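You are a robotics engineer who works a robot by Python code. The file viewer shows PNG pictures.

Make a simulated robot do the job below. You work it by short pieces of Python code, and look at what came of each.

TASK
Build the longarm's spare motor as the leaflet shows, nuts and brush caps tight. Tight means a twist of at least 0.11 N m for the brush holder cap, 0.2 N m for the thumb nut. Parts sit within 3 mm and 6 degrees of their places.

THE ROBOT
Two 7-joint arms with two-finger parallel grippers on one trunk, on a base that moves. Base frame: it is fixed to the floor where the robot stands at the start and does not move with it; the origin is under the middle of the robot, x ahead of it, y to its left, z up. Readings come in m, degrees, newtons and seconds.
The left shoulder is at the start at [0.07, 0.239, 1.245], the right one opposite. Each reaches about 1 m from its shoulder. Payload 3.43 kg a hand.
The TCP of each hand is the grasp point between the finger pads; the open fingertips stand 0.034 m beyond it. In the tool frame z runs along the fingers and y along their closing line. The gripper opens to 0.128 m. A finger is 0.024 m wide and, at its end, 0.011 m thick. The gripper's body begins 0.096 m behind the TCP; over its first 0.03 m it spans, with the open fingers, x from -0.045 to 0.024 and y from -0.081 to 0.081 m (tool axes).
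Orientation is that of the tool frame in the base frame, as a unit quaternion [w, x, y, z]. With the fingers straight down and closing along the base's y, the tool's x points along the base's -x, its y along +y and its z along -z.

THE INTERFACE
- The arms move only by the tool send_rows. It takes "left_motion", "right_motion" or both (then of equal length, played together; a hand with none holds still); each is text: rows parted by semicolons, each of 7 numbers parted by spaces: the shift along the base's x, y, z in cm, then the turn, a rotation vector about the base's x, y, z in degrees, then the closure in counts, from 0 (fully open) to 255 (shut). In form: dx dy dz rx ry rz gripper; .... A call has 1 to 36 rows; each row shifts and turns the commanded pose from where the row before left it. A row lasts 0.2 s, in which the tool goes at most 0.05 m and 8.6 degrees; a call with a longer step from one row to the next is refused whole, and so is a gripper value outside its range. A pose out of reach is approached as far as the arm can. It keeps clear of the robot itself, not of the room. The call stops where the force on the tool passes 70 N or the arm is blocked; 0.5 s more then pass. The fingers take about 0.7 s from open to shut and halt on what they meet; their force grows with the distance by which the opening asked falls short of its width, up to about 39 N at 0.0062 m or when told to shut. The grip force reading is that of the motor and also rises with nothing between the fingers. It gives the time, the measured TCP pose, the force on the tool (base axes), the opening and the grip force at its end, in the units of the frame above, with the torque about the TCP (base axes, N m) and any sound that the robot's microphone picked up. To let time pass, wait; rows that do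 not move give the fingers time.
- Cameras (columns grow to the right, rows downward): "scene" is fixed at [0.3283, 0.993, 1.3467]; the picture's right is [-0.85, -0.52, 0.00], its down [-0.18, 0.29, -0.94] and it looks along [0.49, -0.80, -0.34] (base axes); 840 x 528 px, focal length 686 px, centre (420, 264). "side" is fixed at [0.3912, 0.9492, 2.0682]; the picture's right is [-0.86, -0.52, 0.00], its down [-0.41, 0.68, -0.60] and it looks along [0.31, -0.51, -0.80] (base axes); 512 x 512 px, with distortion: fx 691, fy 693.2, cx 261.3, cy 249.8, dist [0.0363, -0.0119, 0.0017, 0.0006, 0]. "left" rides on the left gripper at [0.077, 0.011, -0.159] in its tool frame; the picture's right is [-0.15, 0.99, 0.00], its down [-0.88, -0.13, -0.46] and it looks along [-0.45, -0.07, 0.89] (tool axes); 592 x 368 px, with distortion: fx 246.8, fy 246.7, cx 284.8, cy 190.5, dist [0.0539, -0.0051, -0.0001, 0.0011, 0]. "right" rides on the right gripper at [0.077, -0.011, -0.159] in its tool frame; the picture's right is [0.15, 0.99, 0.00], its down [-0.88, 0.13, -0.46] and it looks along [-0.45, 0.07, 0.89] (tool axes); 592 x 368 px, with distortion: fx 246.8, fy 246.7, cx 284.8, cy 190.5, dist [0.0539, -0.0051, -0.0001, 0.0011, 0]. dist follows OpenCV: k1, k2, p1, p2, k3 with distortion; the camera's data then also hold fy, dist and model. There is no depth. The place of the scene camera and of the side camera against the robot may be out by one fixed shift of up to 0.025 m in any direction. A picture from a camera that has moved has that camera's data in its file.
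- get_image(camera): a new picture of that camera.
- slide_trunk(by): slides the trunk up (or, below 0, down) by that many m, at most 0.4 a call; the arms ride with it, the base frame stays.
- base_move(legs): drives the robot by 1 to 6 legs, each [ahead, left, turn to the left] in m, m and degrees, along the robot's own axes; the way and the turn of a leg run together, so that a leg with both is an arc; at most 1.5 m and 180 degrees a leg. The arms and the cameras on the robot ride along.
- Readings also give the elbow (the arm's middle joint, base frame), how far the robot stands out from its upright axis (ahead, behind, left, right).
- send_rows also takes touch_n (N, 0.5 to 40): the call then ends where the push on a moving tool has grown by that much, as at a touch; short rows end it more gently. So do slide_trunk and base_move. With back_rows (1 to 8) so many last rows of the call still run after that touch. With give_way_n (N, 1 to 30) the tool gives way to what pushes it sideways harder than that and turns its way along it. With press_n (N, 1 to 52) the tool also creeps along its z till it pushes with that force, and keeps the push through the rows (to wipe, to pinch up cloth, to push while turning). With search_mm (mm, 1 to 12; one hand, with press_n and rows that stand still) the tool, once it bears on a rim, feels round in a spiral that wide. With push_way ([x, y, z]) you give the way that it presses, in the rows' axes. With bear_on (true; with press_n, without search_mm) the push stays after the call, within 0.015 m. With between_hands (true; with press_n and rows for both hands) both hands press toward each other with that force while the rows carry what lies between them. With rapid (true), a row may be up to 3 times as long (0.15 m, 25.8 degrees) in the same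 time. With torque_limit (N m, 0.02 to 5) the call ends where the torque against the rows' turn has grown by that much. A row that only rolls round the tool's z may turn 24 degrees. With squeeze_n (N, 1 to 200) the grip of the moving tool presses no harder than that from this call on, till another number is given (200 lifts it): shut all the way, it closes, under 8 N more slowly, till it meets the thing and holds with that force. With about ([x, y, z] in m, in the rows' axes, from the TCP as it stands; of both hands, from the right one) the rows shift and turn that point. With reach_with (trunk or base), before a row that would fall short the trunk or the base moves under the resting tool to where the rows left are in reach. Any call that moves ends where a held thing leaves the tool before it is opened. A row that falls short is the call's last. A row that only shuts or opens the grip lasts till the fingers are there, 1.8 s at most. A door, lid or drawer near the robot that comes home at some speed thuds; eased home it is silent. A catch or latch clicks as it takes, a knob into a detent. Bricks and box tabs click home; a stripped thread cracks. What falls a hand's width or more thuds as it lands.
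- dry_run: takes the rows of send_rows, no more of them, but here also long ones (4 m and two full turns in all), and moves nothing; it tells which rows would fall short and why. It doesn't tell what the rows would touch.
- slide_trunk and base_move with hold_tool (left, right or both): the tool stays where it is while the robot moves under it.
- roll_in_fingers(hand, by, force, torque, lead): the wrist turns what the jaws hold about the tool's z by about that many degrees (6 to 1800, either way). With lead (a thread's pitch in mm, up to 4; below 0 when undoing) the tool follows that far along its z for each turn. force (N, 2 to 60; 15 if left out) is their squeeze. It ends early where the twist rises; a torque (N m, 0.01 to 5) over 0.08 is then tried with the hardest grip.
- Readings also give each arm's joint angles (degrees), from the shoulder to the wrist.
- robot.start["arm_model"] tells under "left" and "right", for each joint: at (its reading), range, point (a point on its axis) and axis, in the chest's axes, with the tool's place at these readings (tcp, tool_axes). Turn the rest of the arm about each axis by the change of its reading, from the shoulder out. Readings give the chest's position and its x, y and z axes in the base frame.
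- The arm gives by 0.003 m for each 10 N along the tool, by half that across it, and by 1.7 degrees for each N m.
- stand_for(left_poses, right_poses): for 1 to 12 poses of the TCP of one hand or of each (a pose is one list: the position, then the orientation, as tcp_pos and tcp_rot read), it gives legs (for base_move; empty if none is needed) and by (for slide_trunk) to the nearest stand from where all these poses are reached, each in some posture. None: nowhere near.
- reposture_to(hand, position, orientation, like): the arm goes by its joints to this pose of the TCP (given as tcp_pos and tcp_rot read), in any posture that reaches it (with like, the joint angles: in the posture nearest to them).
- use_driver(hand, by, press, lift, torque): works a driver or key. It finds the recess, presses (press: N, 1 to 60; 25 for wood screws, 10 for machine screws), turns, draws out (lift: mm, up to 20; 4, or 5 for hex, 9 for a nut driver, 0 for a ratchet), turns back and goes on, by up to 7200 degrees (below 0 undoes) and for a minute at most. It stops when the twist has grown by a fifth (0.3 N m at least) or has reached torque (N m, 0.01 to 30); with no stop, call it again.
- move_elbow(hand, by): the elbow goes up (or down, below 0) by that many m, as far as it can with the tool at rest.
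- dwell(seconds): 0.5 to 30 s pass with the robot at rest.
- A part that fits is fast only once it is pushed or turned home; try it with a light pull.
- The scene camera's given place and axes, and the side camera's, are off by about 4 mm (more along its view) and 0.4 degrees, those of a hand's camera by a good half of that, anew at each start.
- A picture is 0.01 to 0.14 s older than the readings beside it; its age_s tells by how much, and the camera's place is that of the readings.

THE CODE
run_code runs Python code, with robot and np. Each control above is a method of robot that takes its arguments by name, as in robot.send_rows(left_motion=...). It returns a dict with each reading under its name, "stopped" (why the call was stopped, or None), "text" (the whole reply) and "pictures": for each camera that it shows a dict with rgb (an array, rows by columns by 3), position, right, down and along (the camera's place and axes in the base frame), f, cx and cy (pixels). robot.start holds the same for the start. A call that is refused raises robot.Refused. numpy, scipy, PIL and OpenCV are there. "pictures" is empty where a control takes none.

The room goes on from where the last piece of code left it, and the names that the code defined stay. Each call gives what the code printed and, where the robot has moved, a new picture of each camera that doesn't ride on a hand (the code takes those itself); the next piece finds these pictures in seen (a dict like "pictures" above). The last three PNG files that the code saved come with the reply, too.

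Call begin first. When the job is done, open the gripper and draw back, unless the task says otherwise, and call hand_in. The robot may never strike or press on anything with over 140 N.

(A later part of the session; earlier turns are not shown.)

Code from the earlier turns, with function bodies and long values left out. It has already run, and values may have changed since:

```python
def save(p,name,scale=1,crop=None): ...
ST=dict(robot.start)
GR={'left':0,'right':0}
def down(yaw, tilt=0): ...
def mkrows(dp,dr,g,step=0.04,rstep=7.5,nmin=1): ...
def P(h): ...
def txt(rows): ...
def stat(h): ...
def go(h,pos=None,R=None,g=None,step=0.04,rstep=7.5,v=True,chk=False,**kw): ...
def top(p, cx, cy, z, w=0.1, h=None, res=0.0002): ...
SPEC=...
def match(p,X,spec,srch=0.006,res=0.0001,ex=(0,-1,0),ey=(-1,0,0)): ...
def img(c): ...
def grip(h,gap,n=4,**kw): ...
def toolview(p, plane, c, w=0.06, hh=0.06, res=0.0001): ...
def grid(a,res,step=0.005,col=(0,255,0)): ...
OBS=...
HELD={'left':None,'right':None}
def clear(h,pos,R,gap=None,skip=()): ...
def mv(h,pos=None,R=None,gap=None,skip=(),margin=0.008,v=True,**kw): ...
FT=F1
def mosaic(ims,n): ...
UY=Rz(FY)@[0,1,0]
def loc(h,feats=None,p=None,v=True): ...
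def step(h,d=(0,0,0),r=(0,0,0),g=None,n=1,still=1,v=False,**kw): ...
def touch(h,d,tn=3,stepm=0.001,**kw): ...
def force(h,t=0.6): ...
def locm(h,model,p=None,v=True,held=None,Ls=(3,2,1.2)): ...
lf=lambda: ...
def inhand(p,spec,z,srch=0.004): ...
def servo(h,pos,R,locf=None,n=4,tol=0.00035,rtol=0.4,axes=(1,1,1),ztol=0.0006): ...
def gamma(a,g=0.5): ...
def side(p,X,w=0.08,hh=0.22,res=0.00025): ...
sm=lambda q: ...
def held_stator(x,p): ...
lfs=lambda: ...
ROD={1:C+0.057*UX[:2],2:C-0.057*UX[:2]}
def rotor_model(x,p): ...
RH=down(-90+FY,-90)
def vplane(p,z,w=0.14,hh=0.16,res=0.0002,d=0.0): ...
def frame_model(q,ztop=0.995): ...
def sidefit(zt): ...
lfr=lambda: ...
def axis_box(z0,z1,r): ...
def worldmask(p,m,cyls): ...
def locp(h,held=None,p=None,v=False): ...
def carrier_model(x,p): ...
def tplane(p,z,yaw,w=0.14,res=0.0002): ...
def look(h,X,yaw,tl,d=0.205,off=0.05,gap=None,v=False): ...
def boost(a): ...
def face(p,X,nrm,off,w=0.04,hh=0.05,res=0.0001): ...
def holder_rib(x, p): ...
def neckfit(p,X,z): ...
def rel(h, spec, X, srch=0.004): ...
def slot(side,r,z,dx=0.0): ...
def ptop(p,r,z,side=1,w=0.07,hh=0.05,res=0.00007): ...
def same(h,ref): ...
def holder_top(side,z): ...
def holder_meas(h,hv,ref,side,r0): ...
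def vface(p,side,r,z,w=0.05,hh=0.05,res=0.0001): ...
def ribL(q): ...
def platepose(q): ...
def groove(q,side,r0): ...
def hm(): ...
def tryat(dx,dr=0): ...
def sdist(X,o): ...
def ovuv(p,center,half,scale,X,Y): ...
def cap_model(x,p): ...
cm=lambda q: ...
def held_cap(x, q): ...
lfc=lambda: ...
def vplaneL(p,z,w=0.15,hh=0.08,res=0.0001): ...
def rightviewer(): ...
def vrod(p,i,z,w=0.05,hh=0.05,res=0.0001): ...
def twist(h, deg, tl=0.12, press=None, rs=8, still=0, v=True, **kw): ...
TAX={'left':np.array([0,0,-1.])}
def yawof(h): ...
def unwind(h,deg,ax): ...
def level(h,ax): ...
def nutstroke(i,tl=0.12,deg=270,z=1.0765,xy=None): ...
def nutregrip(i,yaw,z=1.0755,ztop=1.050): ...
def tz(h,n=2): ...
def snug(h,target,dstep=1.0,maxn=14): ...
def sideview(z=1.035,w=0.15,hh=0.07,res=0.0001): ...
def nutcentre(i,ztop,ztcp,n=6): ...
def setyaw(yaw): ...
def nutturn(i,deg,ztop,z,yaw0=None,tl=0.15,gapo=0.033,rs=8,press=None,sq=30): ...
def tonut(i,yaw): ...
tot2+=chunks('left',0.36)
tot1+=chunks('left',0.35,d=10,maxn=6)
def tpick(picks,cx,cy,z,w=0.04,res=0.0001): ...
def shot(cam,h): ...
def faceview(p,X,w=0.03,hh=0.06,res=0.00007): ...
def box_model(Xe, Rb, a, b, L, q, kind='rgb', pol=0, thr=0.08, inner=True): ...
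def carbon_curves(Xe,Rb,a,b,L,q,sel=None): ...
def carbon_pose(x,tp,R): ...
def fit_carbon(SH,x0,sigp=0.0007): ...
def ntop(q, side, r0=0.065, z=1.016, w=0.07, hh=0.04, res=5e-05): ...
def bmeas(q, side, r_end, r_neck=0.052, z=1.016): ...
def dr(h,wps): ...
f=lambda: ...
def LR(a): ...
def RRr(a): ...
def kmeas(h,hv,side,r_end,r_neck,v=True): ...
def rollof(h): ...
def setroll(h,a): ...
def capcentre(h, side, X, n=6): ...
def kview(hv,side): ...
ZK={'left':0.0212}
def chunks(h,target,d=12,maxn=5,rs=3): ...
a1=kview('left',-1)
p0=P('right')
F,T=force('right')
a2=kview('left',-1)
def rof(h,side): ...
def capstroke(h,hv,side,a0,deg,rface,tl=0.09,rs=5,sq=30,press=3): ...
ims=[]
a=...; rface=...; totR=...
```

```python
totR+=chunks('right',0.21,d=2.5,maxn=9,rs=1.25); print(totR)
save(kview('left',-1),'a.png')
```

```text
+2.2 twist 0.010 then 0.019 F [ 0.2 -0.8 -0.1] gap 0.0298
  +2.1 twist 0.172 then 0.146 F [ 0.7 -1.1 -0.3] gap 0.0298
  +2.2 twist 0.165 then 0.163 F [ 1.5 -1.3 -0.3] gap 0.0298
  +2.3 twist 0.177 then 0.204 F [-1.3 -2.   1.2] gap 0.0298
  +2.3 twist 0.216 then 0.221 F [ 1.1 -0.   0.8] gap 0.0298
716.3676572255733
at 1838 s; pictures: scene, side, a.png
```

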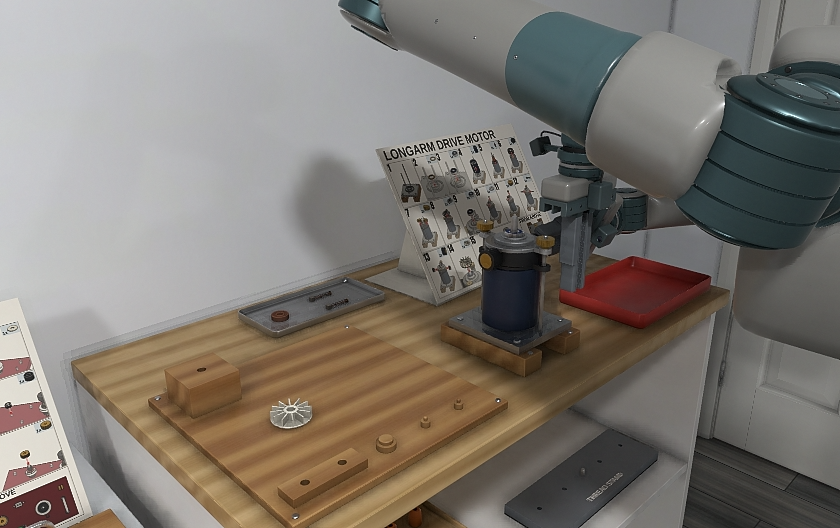

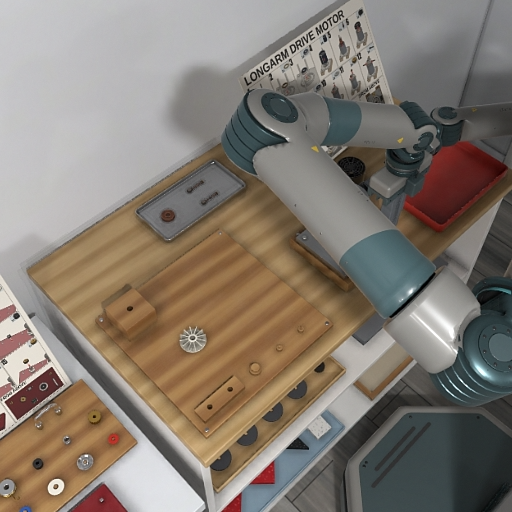

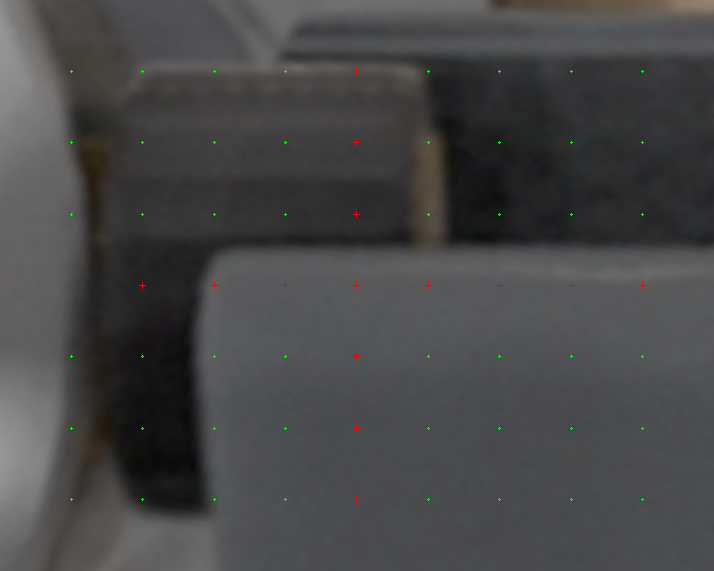

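```python
grip('right',0.042,n=4); step('right',-UY*0.045,n=4,still=1)
OBS['neckR']=('c',*slot(-1,0.050,0)[:2],0.021,1.032)
q=img('left'); a1=grid(gamma(ntop(q,-1,r0=0.055,w=0.05,hh=0.045,res=0.00007),0.6),0.00007,0.005); save(a1,'a.png')
mv('left',[0.602,0.212,1.15],down(180),v=False)
mv('left',[0.66,0.40,1.15],down(100),gap=0.04,v=False)
mv('right',slot(-1,0.14,1.05),RH,gap=0.128,v=False)
mv('right',slot(-1,0.105,1.045),RH)
qr=locm('right',frame_model)
save(grid(gamma(vplane(qr,1.03,0.16,0.10,0.0001),0.7),0.0001,0.01),'b.png')
```

```text
right t 1848.3 pos [0.6693 0.1623 1.0471] z [ 0.012  1.    -0.002] y [ 1.    -0.012  0.002] F [ 0.2 -0.6  0. ] T [ 0.01 -0.03 -0.03] gap 0.1278 gf 0.1 stop None
locm corr [0.4 0.2 0. ] [ 0.01  0.04 -0.04] tp [0.6695 0.1624 1.0461]
at 1848 s; pictures: scene, side, a.png, b.png
```

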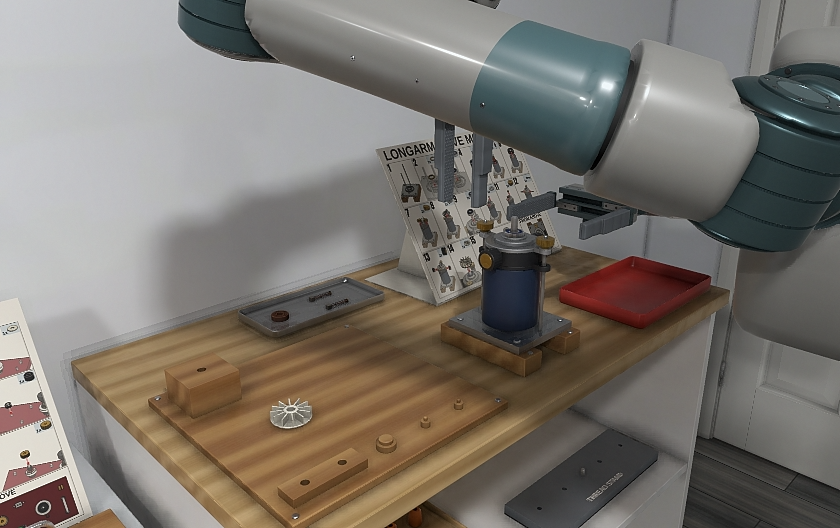

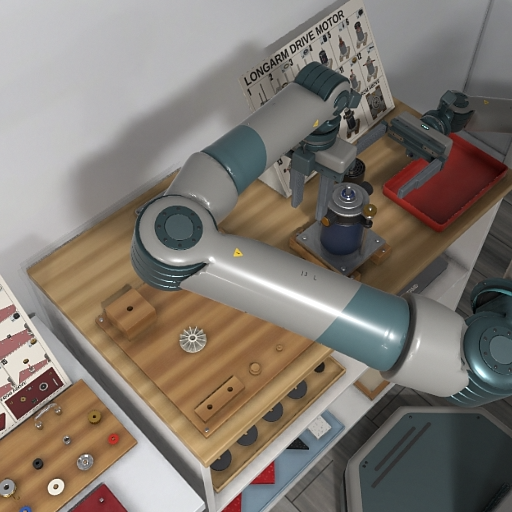

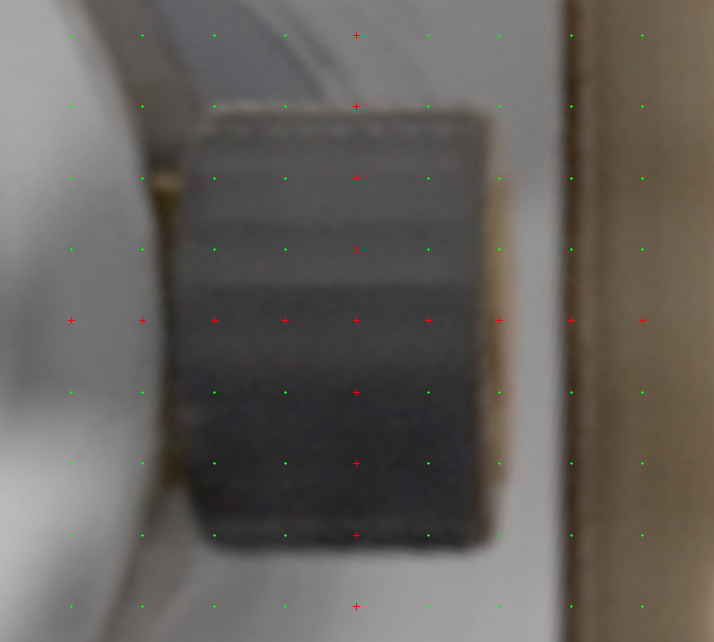

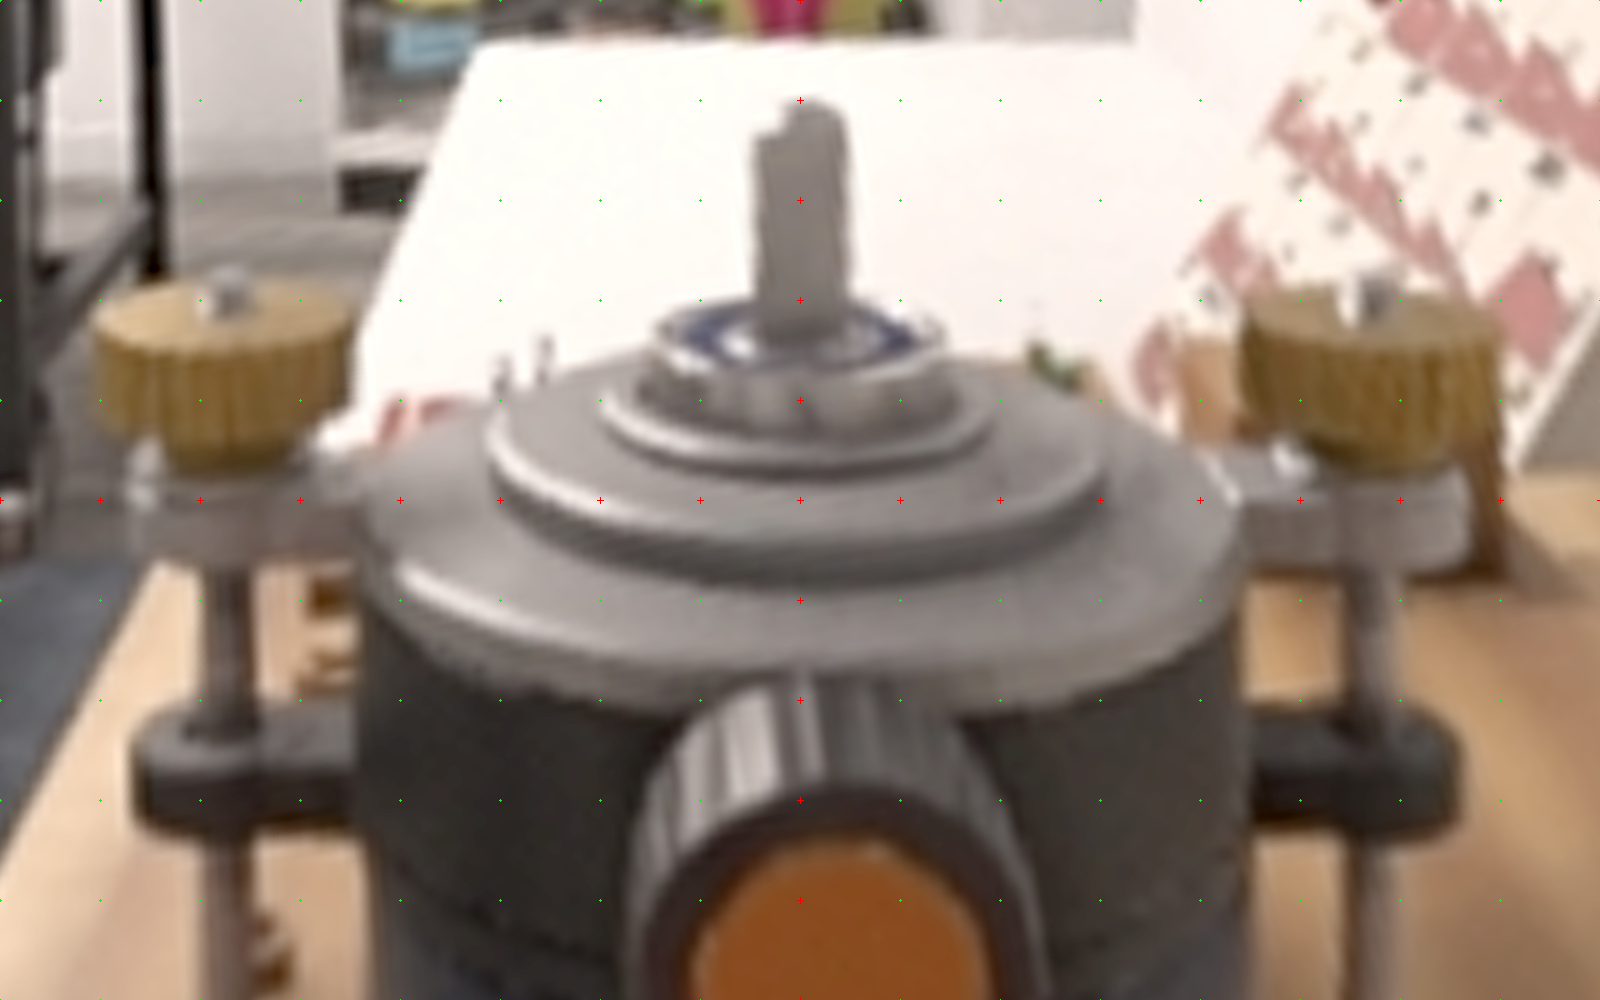

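```python
TAX['left']=np.array([0,0,-1.])
mv('left',[*ROD[2],1.13],down(100),gap=0.034,v=False)
tonut(2,100); tot2+=chunks('left',0.30,d=4,maxn=4,rs=2)
tonut(1,100); tot1+=chunks('left',0.30,d=4,maxn=4,rs=2)
grip('left',0.036,n=4); step('left',[0,0,0.05],n=2); print(tot1,tot2)
```

```text
servo 0 err mm [-2.29 -2.24 -0.69] deg [ 0.02 -0.09  0.06]
 servo 1 err mm [-0.38  0.86  0.33] deg [-0.1  -0.05  0.07]
 servo 0 err mm [ 0.9   0.54 -0.36] deg [-0.09 -0.05  0.03]
 servo 1 err mm [-0.13  0.42 -0.11] deg [-0.01 -0.06  0.04]
  gripped (array([ 1.066 , -1.7954,  0.    ]), array([-0.0679, -0.0582, -0.03  ])) 0.0246
  +3.2 twist 0.320 then 0.100 F [ 0.6 -0.   0.8] gap 0.0246
 servo 0 err mm [-2.14 -1.1  -0.21] deg [-0.17  0.16  0.03]
 servo 1 err mm [ 0.59  0.43 -0.49] deg [-0.07  0.18 -0.01]
 servo 0 err mm [ 1.05  0.42 -0.59] deg [-0.14  0.23  0.02]
 servo 2 err mm [ 0.35 -0.07 -0.17] deg [-0.04  0.21  0.02]
  gripped (array([ 0.2172, -1.6979,  1.4   ]), array([-0.0388, -0.0097,  0.06  ])) 0.0243
  +3.2 twist 0.300 then 0.130 F [-2.8  0.5 -0.9] gap 0.0243
1573.4545330735987 1543.8408168908252
at 1873 s; pictures: scene, side
```

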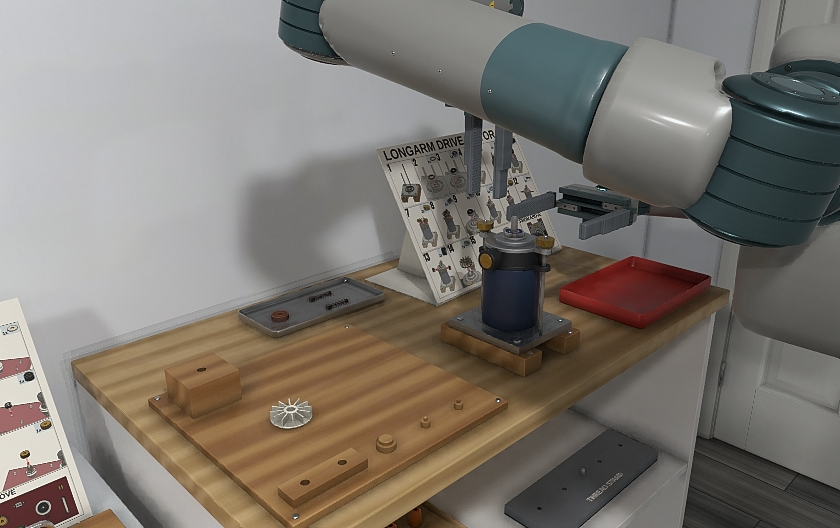

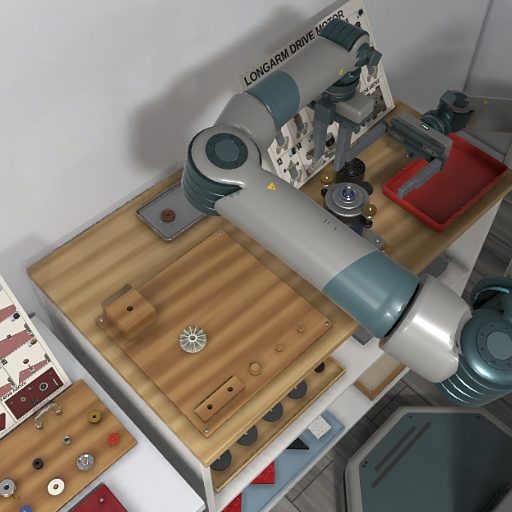

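```python
import inspect
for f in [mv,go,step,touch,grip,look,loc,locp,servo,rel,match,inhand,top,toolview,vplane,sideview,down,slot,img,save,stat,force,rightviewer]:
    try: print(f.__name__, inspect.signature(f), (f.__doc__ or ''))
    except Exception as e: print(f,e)
stat('left');stat('right')
print(OBS if not isinstance(OBS,dict) else {k:np.round(v,3) for k,v in OBS.items()})
print(FT, SPEC['fan'])
```

```text
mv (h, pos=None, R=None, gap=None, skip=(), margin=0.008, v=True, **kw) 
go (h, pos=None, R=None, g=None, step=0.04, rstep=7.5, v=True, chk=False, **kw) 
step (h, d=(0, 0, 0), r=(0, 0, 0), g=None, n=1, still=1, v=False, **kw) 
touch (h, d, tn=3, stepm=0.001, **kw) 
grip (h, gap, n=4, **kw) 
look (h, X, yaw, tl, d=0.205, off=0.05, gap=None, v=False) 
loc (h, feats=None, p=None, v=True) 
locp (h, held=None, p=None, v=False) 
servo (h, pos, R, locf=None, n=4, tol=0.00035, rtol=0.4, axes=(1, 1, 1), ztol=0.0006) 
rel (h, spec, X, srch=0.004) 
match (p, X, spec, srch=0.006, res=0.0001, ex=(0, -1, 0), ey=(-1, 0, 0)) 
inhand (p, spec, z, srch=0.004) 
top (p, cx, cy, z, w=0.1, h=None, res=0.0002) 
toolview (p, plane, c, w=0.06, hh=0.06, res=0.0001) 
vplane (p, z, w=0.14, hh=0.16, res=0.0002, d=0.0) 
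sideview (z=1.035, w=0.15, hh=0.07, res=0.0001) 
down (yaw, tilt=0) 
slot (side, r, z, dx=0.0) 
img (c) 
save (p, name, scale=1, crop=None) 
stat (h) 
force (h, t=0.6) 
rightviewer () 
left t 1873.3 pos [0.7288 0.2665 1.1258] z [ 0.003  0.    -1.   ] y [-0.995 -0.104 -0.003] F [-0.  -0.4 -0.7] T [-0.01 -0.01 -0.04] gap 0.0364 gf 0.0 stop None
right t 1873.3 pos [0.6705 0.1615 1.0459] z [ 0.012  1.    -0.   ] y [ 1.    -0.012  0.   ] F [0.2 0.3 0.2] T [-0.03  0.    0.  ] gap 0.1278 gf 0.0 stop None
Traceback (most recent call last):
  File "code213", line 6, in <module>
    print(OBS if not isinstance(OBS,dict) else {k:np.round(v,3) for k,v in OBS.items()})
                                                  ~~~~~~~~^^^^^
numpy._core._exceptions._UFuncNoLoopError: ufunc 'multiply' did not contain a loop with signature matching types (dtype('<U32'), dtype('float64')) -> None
at 1873 s; pictures: none, as the robot has not moved
```

```python
mv('left',[0.72,0.30,1.16],down(90))
mv('left',[0.70,0.50,1.12],down(40))
mv('left',[0.722,0.648,1.00],down(0),gap=0.075)
p=img('left'); save(p,'l.png',2)
save(grid(top(p,0.722,0.648,0.88,0.1,0.1,0.0001),0.0001,0.01),'t.png')
```

```text
left t 1874.3 pos [0.7215 0.2997 1.1613] z [ 0.004 -0.001 -1.   ] y [-1.    -0.006 -0.004] F [ 0.3 -0.1 -0.5] T [0.03 0.01 0.  ] gap 0.0364 gf 0.1 stop None
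left t 1877.1 pos [0.6997 0.5002 1.12  ] z [-0.002 -0.001 -1.   ] y [-0.638  0.77   0.   ] F [-0.6 -0.6  0.1] T [-0.01 -0.    0.  ] gap 0.0364 gf 0.0 stop None
left t 1879.0 pos [0.7205 0.6487 0.9996] z [-0.001  0.006 -1.   ] y [-0.004  1.     0.006] F [-0.5 -0.8 -0.3] T [ 0.03 -0.02  0.04] gap 0.0744 gf 0.1 stop None
at 1879 s; pictures: scene, side, l.png, t.png
```

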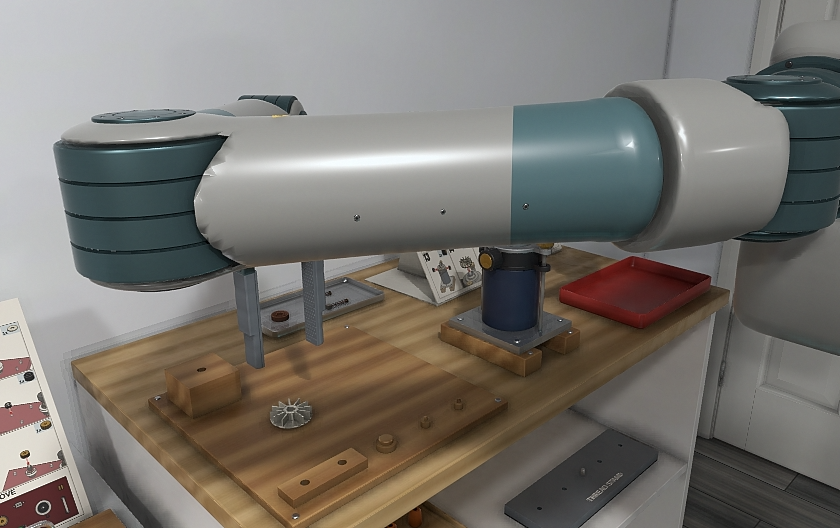

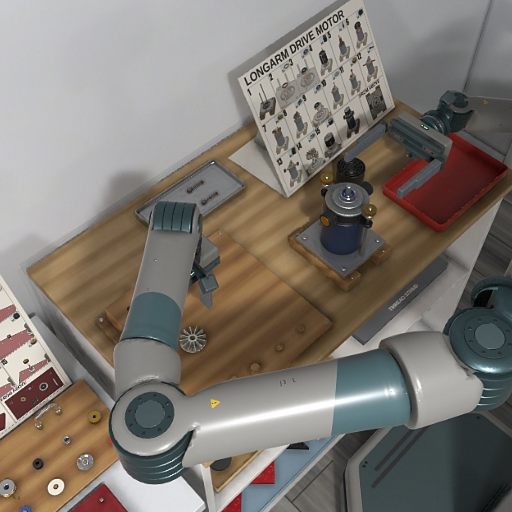

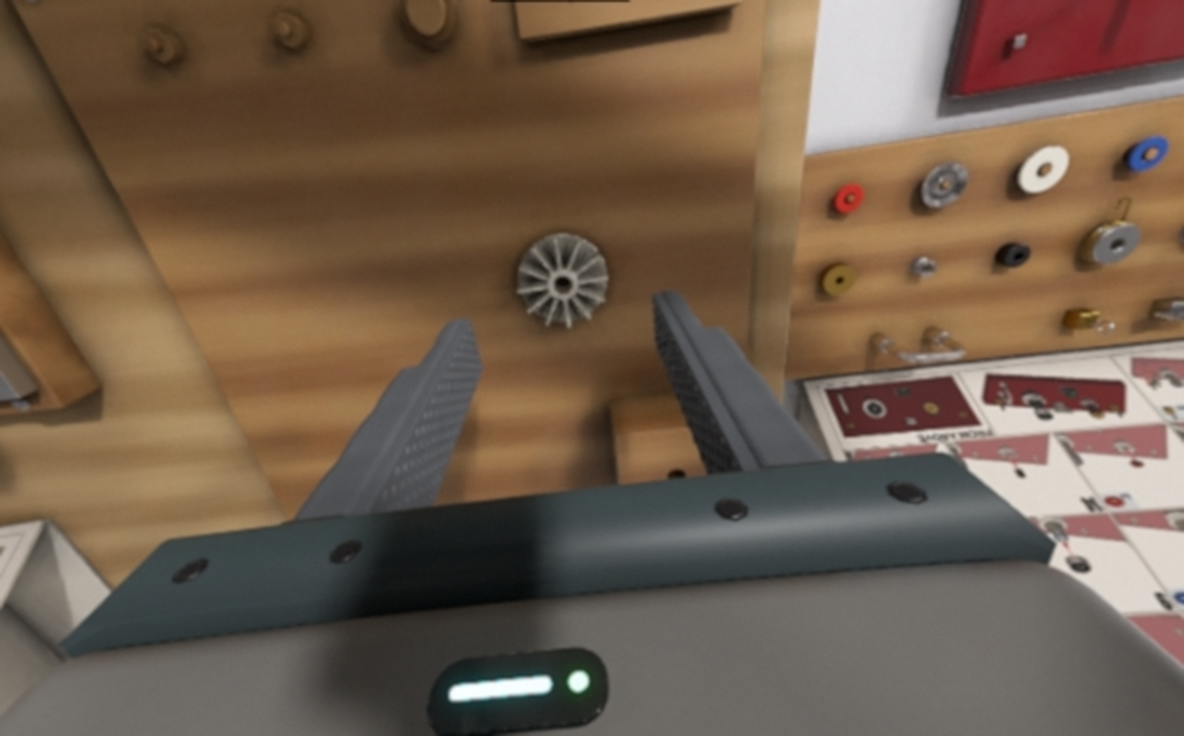

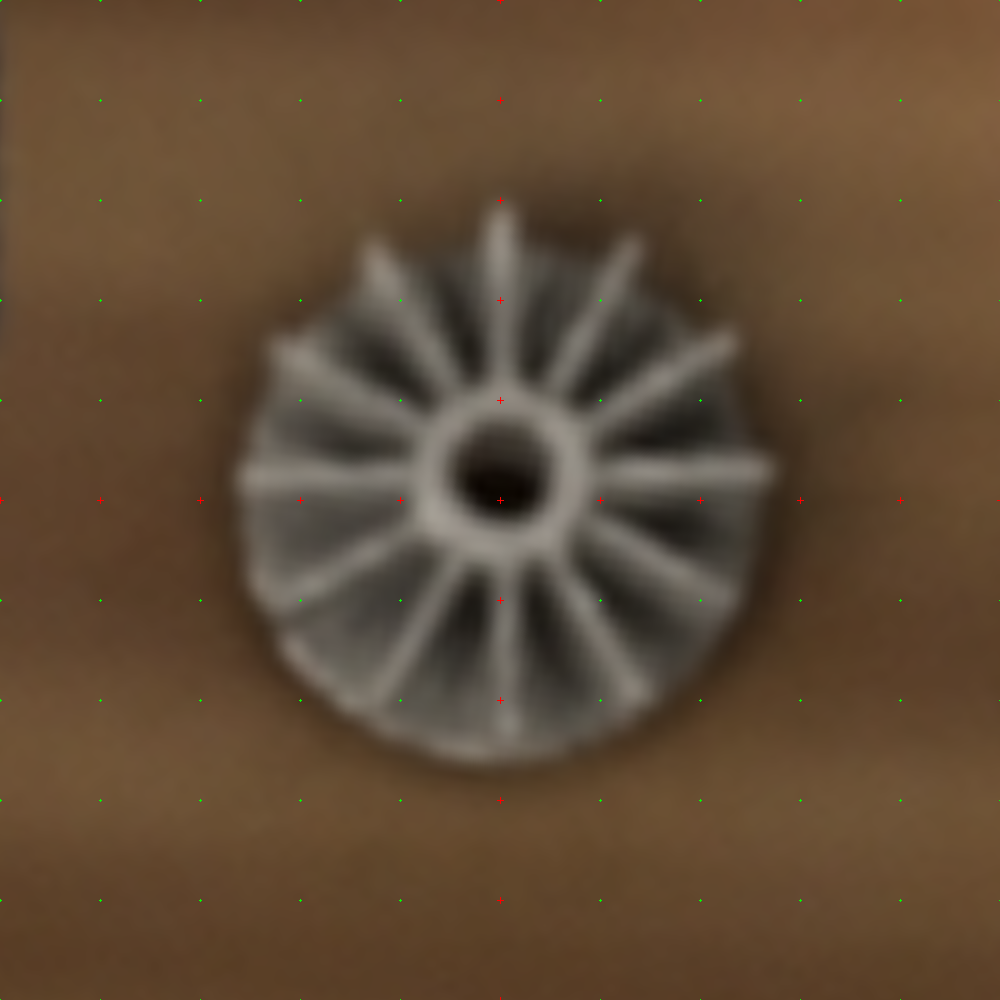

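```python
mv('left',[0.722,0.648,0.935],down(0),gap=0.075,skip=('fan',))
p=rel('left','fan',FT['fan']); print(p['tp'],P('left'))
a=grid(top(p,0.722,0.6478,0.8856,0.08,0.08,0.0001),0.0001,0.005)
b=grid(top(p,0.722,0.6478,0.8735,0.08,0.08,0.0001),0.0001,0.005)
save(mosaic([a,b],2),'t.png')
s=img('scene'); save(s,'s.png',8,(250,370,340,450))
```

```text
left t 1880.7 pos [0.7232 0.6469 0.935 ] z [ 0.002 -0.002 -1.   ] y [ 0.004  1.    -0.002] F [ 0.7  0.2 -0.4] T [ 0.01 -0.01 -0.01] gap 0.0744 gf 0.0 stop None
[0.7233 0.6471 0.9347] [0.7232 0.6469 0.935 ]
at 1881 s; pictures: scene, side, t.png, s.png
```

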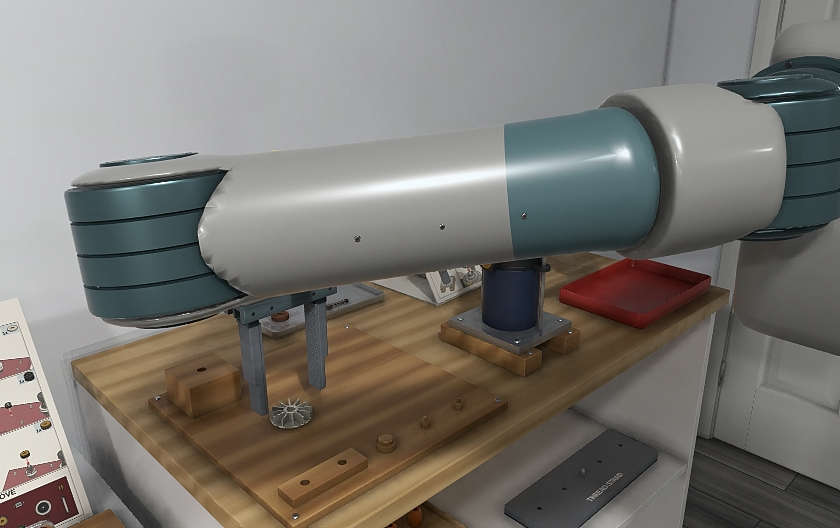

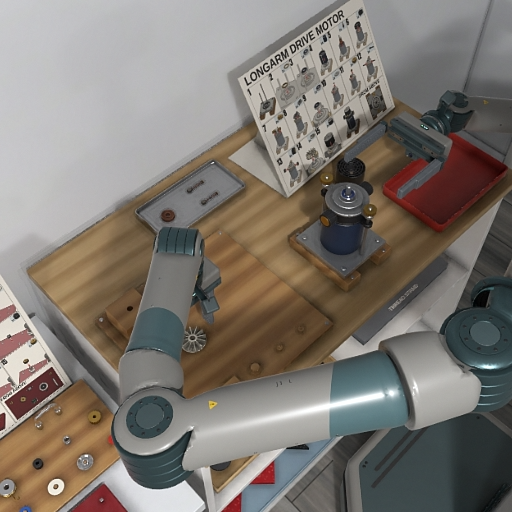

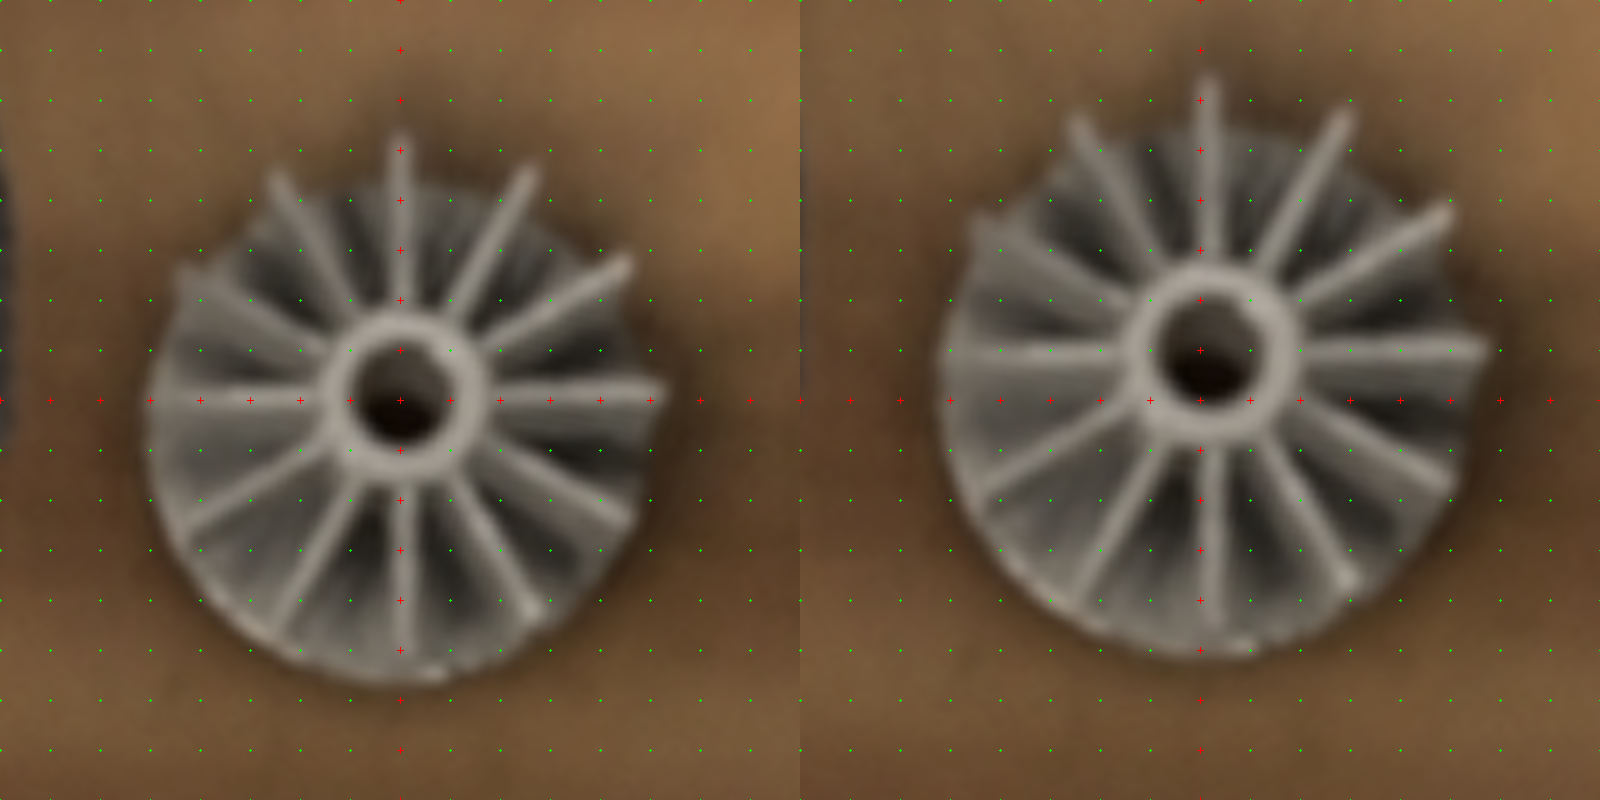

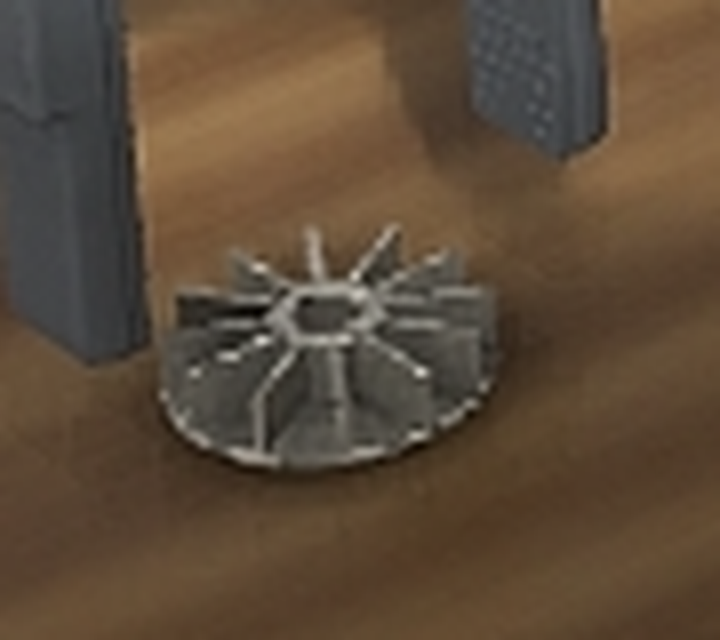

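```python
Rf=down(15.6)
mv('left',[0.722,0.6478,0.925],Rf,gap=0.072,skip=('fan',))
lf=lambda: rel('left','fan',FT['fan'])
p=servo('left',[0.722,0.6478,0.922],Rf,lf,n=3)
p=servo('left',[0.722,0.6478,0.912],Rf,lf,n=1,tol=0.001,ztol=0.002)
p=servo('left',[0.722,0.6478,0.9095],Rf,lf,n=4)
stat('left')
save(grid(toolview(p,'z',0.024,0.1,0.08,0.0001),0.0001,0.005),'t.png')
s=img('scene'); save(s,'s.png',8,(240,370,350,450))
```

```text
left t 1881.8 pos [0.7215 0.6474 0.9258] z [-0.002 -0.001 -1.   ] y [-0.269  0.963  0.   ] F [-0.2  0.1  0.9] T [-0.03  0.    0.  ] gap 0.0711 gf 0.1 stop None
 servo 0 err mm [ 0.51 -0.18 -3.73] deg [ 0.08 -0.09  0.03]
 servo 3 err mm [0.5  0.13 0.32] deg [ 0.15 -0.08 -0.01]
 servo 0 err mm [ 0.5   0.13 -9.68] deg [ 0.15 -0.08 -0.01]
 servo 1 err mm [ 0.32 -1.    0.6 ] deg [ 0.08 -0.07 -0.02]
 servo 0 err mm [ 0.32 -1.   -1.9 ] deg [ 0.08 -0.07 -0.02]
 servo 3 err mm [ 0.09 -0.25  0.02] deg [ 0.1  -0.02 -0.02]
left t 1887.4 pos [0.723  0.6481 0.9092] z [-0.002 -0.001 -1.   ] y [-0.269  0.963  0.   ] F [ 0.7 -0.8 -0.3] T [-0.03 -0.02  0.02] gap 0.0711 gf 0.0 stop None
Traceback (most recent call last):
  File "code217", line 8, in <module>
    save(grid(toolview(p,'z',0.024,0.1,0.08,0.0001),0.0001,0.005),'t.png')
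              ~~~~~~~~^^^^^^^^^^^^^^^^^^^^^^^^^^^^^
  File "code29", line 14, in toolview
    return rect(p,tp+R@np.array(c)-ex*w/2-ey*hh/2,ex,ey,w+res*.01,hh+res*.01,res)
                     ~^~~~~~~~~~~~
ValueError: matmul: Input operand 1 does not have enough dimensions (has 0, gufunc core with signature (n?,k),(k,m?)->(n?,m?) requires 1)
at 1887 s; pictures: scene, side
```

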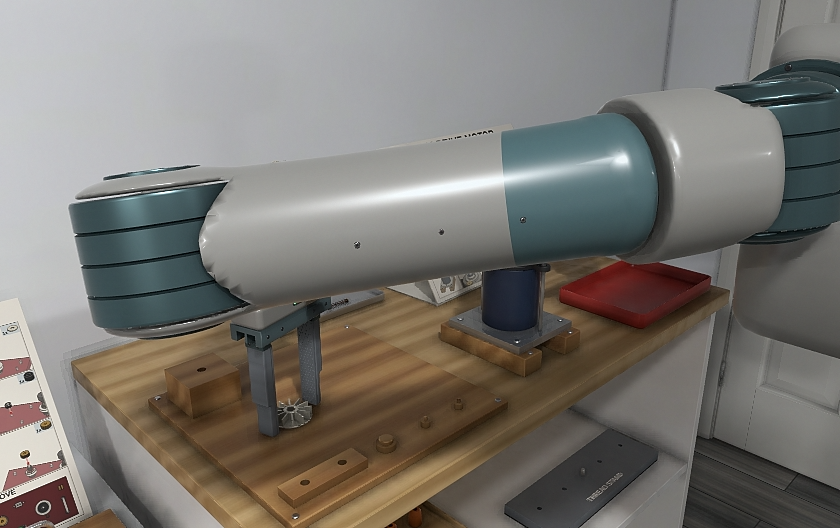

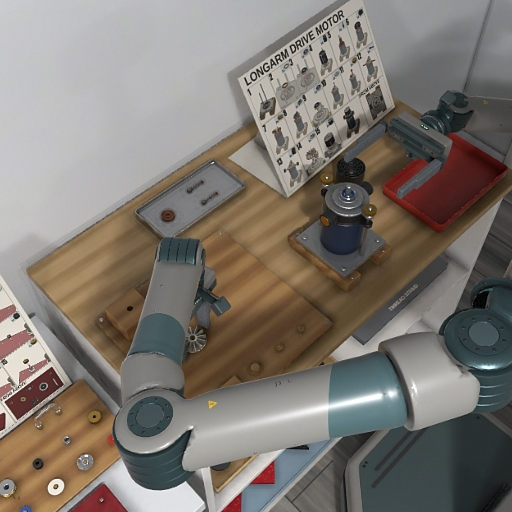

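```python
a=grid(toolview(p,'z',[0,0,0.024],0.1,0.08,0.0001),0.0001,0.005)
grip('left',0.060,n=3,squeeze_n=14)
grip('left',0,n=7,squeeze_n=14); stat('left')
p=img('left')
b=grid(toolview(p,'z',[0,0,0.024],0.1,0.08,0.0001),0.0001,0.005)
save(mosaic([a,b],2),'t.png')
o=inhand(p,SPEC['fan'],0.024)
```

```text
left t 1891.6 pos [0.7231 0.6483 0.9094] z [-0.005 -0.003 -1.   ] y [-0.269  0.963 -0.002] F [ 0.5 -0.5 -0.9] T [-0.    0.01  0.01] gap 0.0495 gf 11.3 stop None
in hand [-0.2  0.1 24. ] 0.83
at 1892 s; pictures: scene, side, t.png
```

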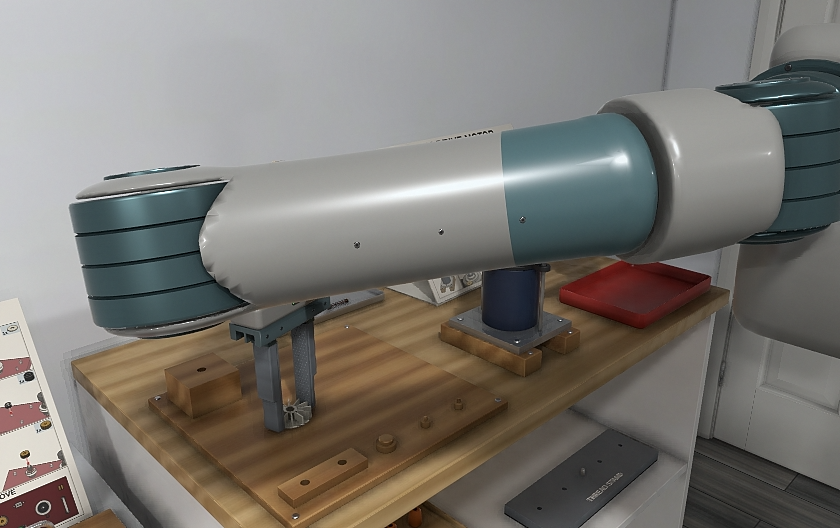

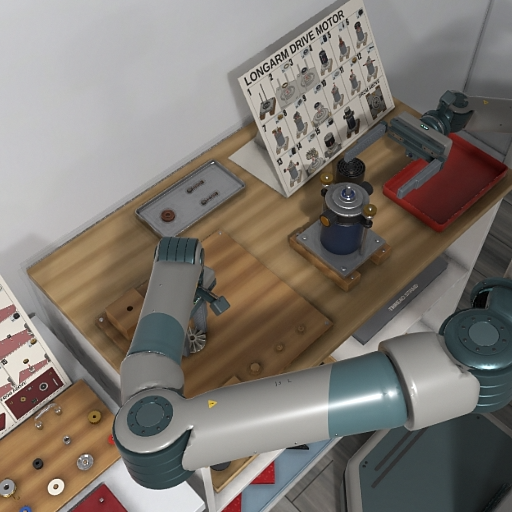

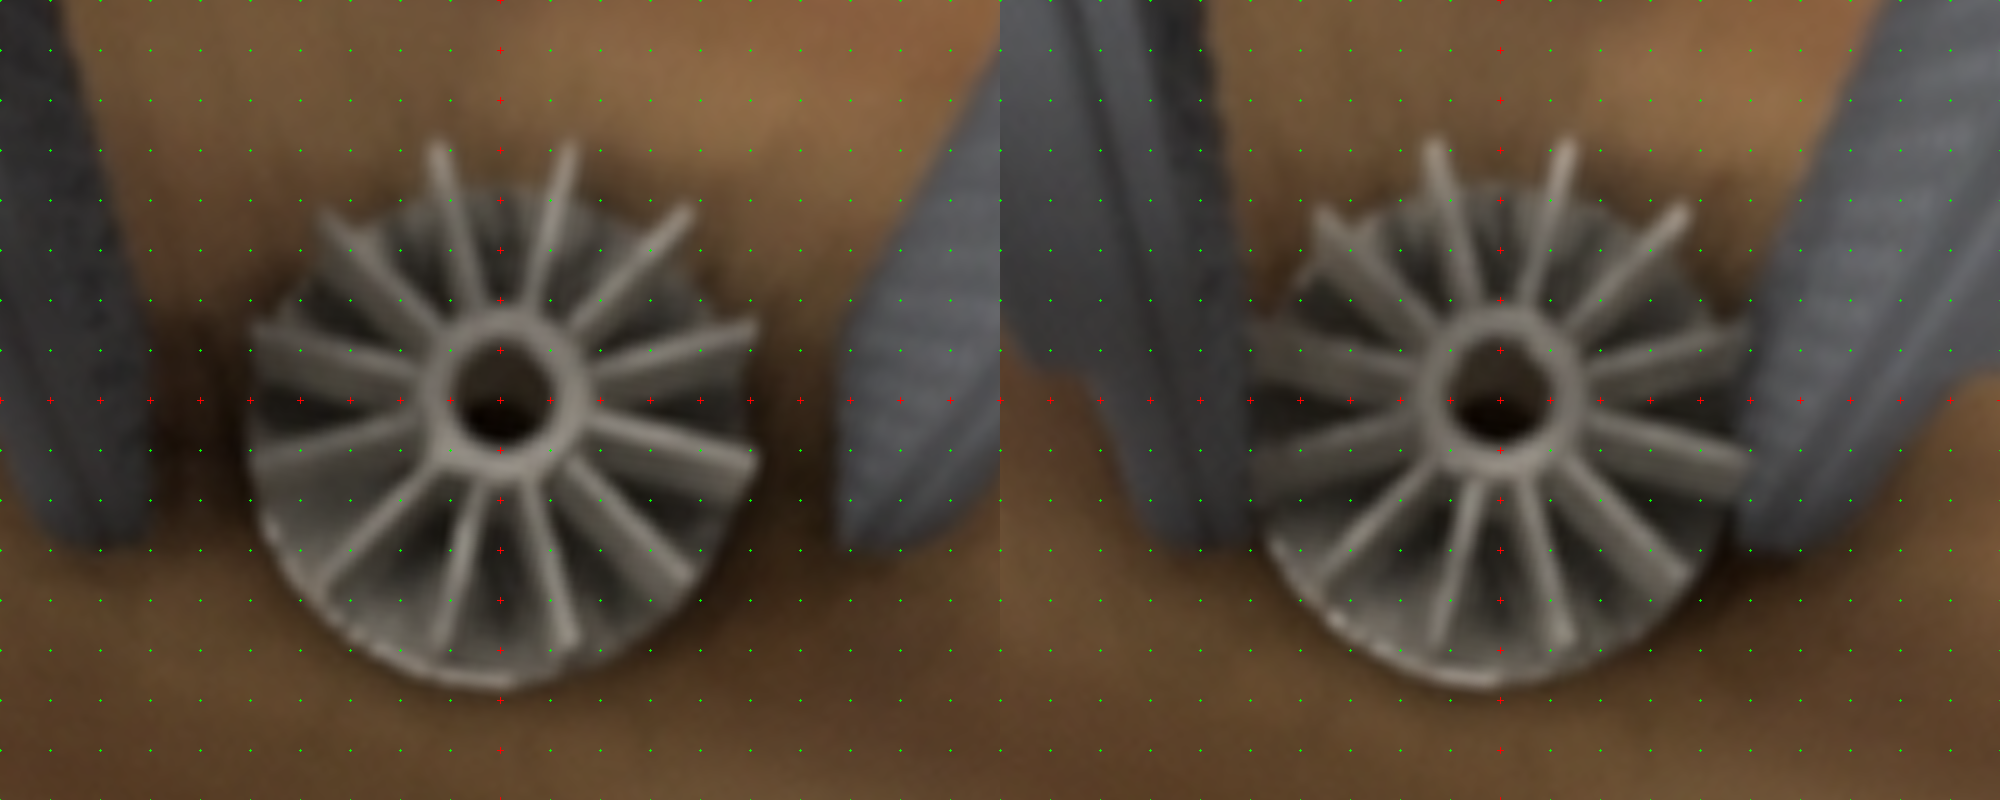

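```python
OBS.pop('fan',None); FANX=FT.pop('fan')
grip('left',0,n=2,squeeze_n=20)
go('left',P('left')+[0,0,0.03],Rf,step=0.01)
p=img('left'); o=inhand(p,SPEC['fan'],0.024)
th=np.linspace(0,2*np.pi,12,endpoint=False)
HELD['left']=np.array([[0.027*np.cos(t),0.027*np.sin(t),0.038] for t in th]+[[0,0,0.038]])
mv('left',[0.71,0.56,1.10],down(8))
mv('left',[0.69,0.42,1.15],down(0))
mv('left',[0.6727,0.2686,1.135],down(0))
FB=[(-0.03,0.03,-0.03,0.03,0.02,0.04)]
p=locp('left',held=FB,v=True); o=inhand(p,SPEC['fan'],0.024)
save(p,'l.png',2)
save(sideview(1.07,0.15,0.1),'sv.png') if isinstance(sideview(1.07,0.15,0.1),np.ndarray) else print(type(sideview(1.07,0.15,0.1)))
```

```text
left t 1893.2 pos [0.7224 0.6469 0.9391] z [-0.001  0.002 -1.   ] y [-0.271  0.963  0.002] F [0.1 0.4 0.9] T [-0.01 -0.04 -0.01] gap 0.0497 gf 18.7 stop None
in hand [ 0.1  0.3 24. ] 0.82
left t 1894.8 pos [0.711  0.5601 1.0996] z [ 0.003 -0.006 -1.   ] y [-0.14   0.99  -0.006] F [-0.  -0.4 -0.1] T [-0.01  0.03 -0.02] gap 0.0497 gf 18.5 stop None
left t 1896.4 pos [0.6882 0.4201 1.1513] z [-0.002 -0.    -1.   ] y [-0.002  1.    -0.   ] F [-0.8  0.3 -0.1] T [-0.02  0.03 -0.01] gap 0.0497 gf 18.6 stop None
left t 1897.7 pos [0.6728 0.2679 1.1345] z [-0.002  0.002 -1.   ] y [-0.002  1.     0.002] F [-0.2  0.7  0.4] T [-0.01 -0.02 -0.03] gap 0.0497 gf 18.6 stop None
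locp corr [ 1.2 -0.1 -0.2] [-0.   -0.09 -0.02] tp [0.6744 0.2685 1.1341]
in hand [-0.5  0.7 24. ] 0.8
at 1898 s; pictures: scene, side, l.png, sv.png
```

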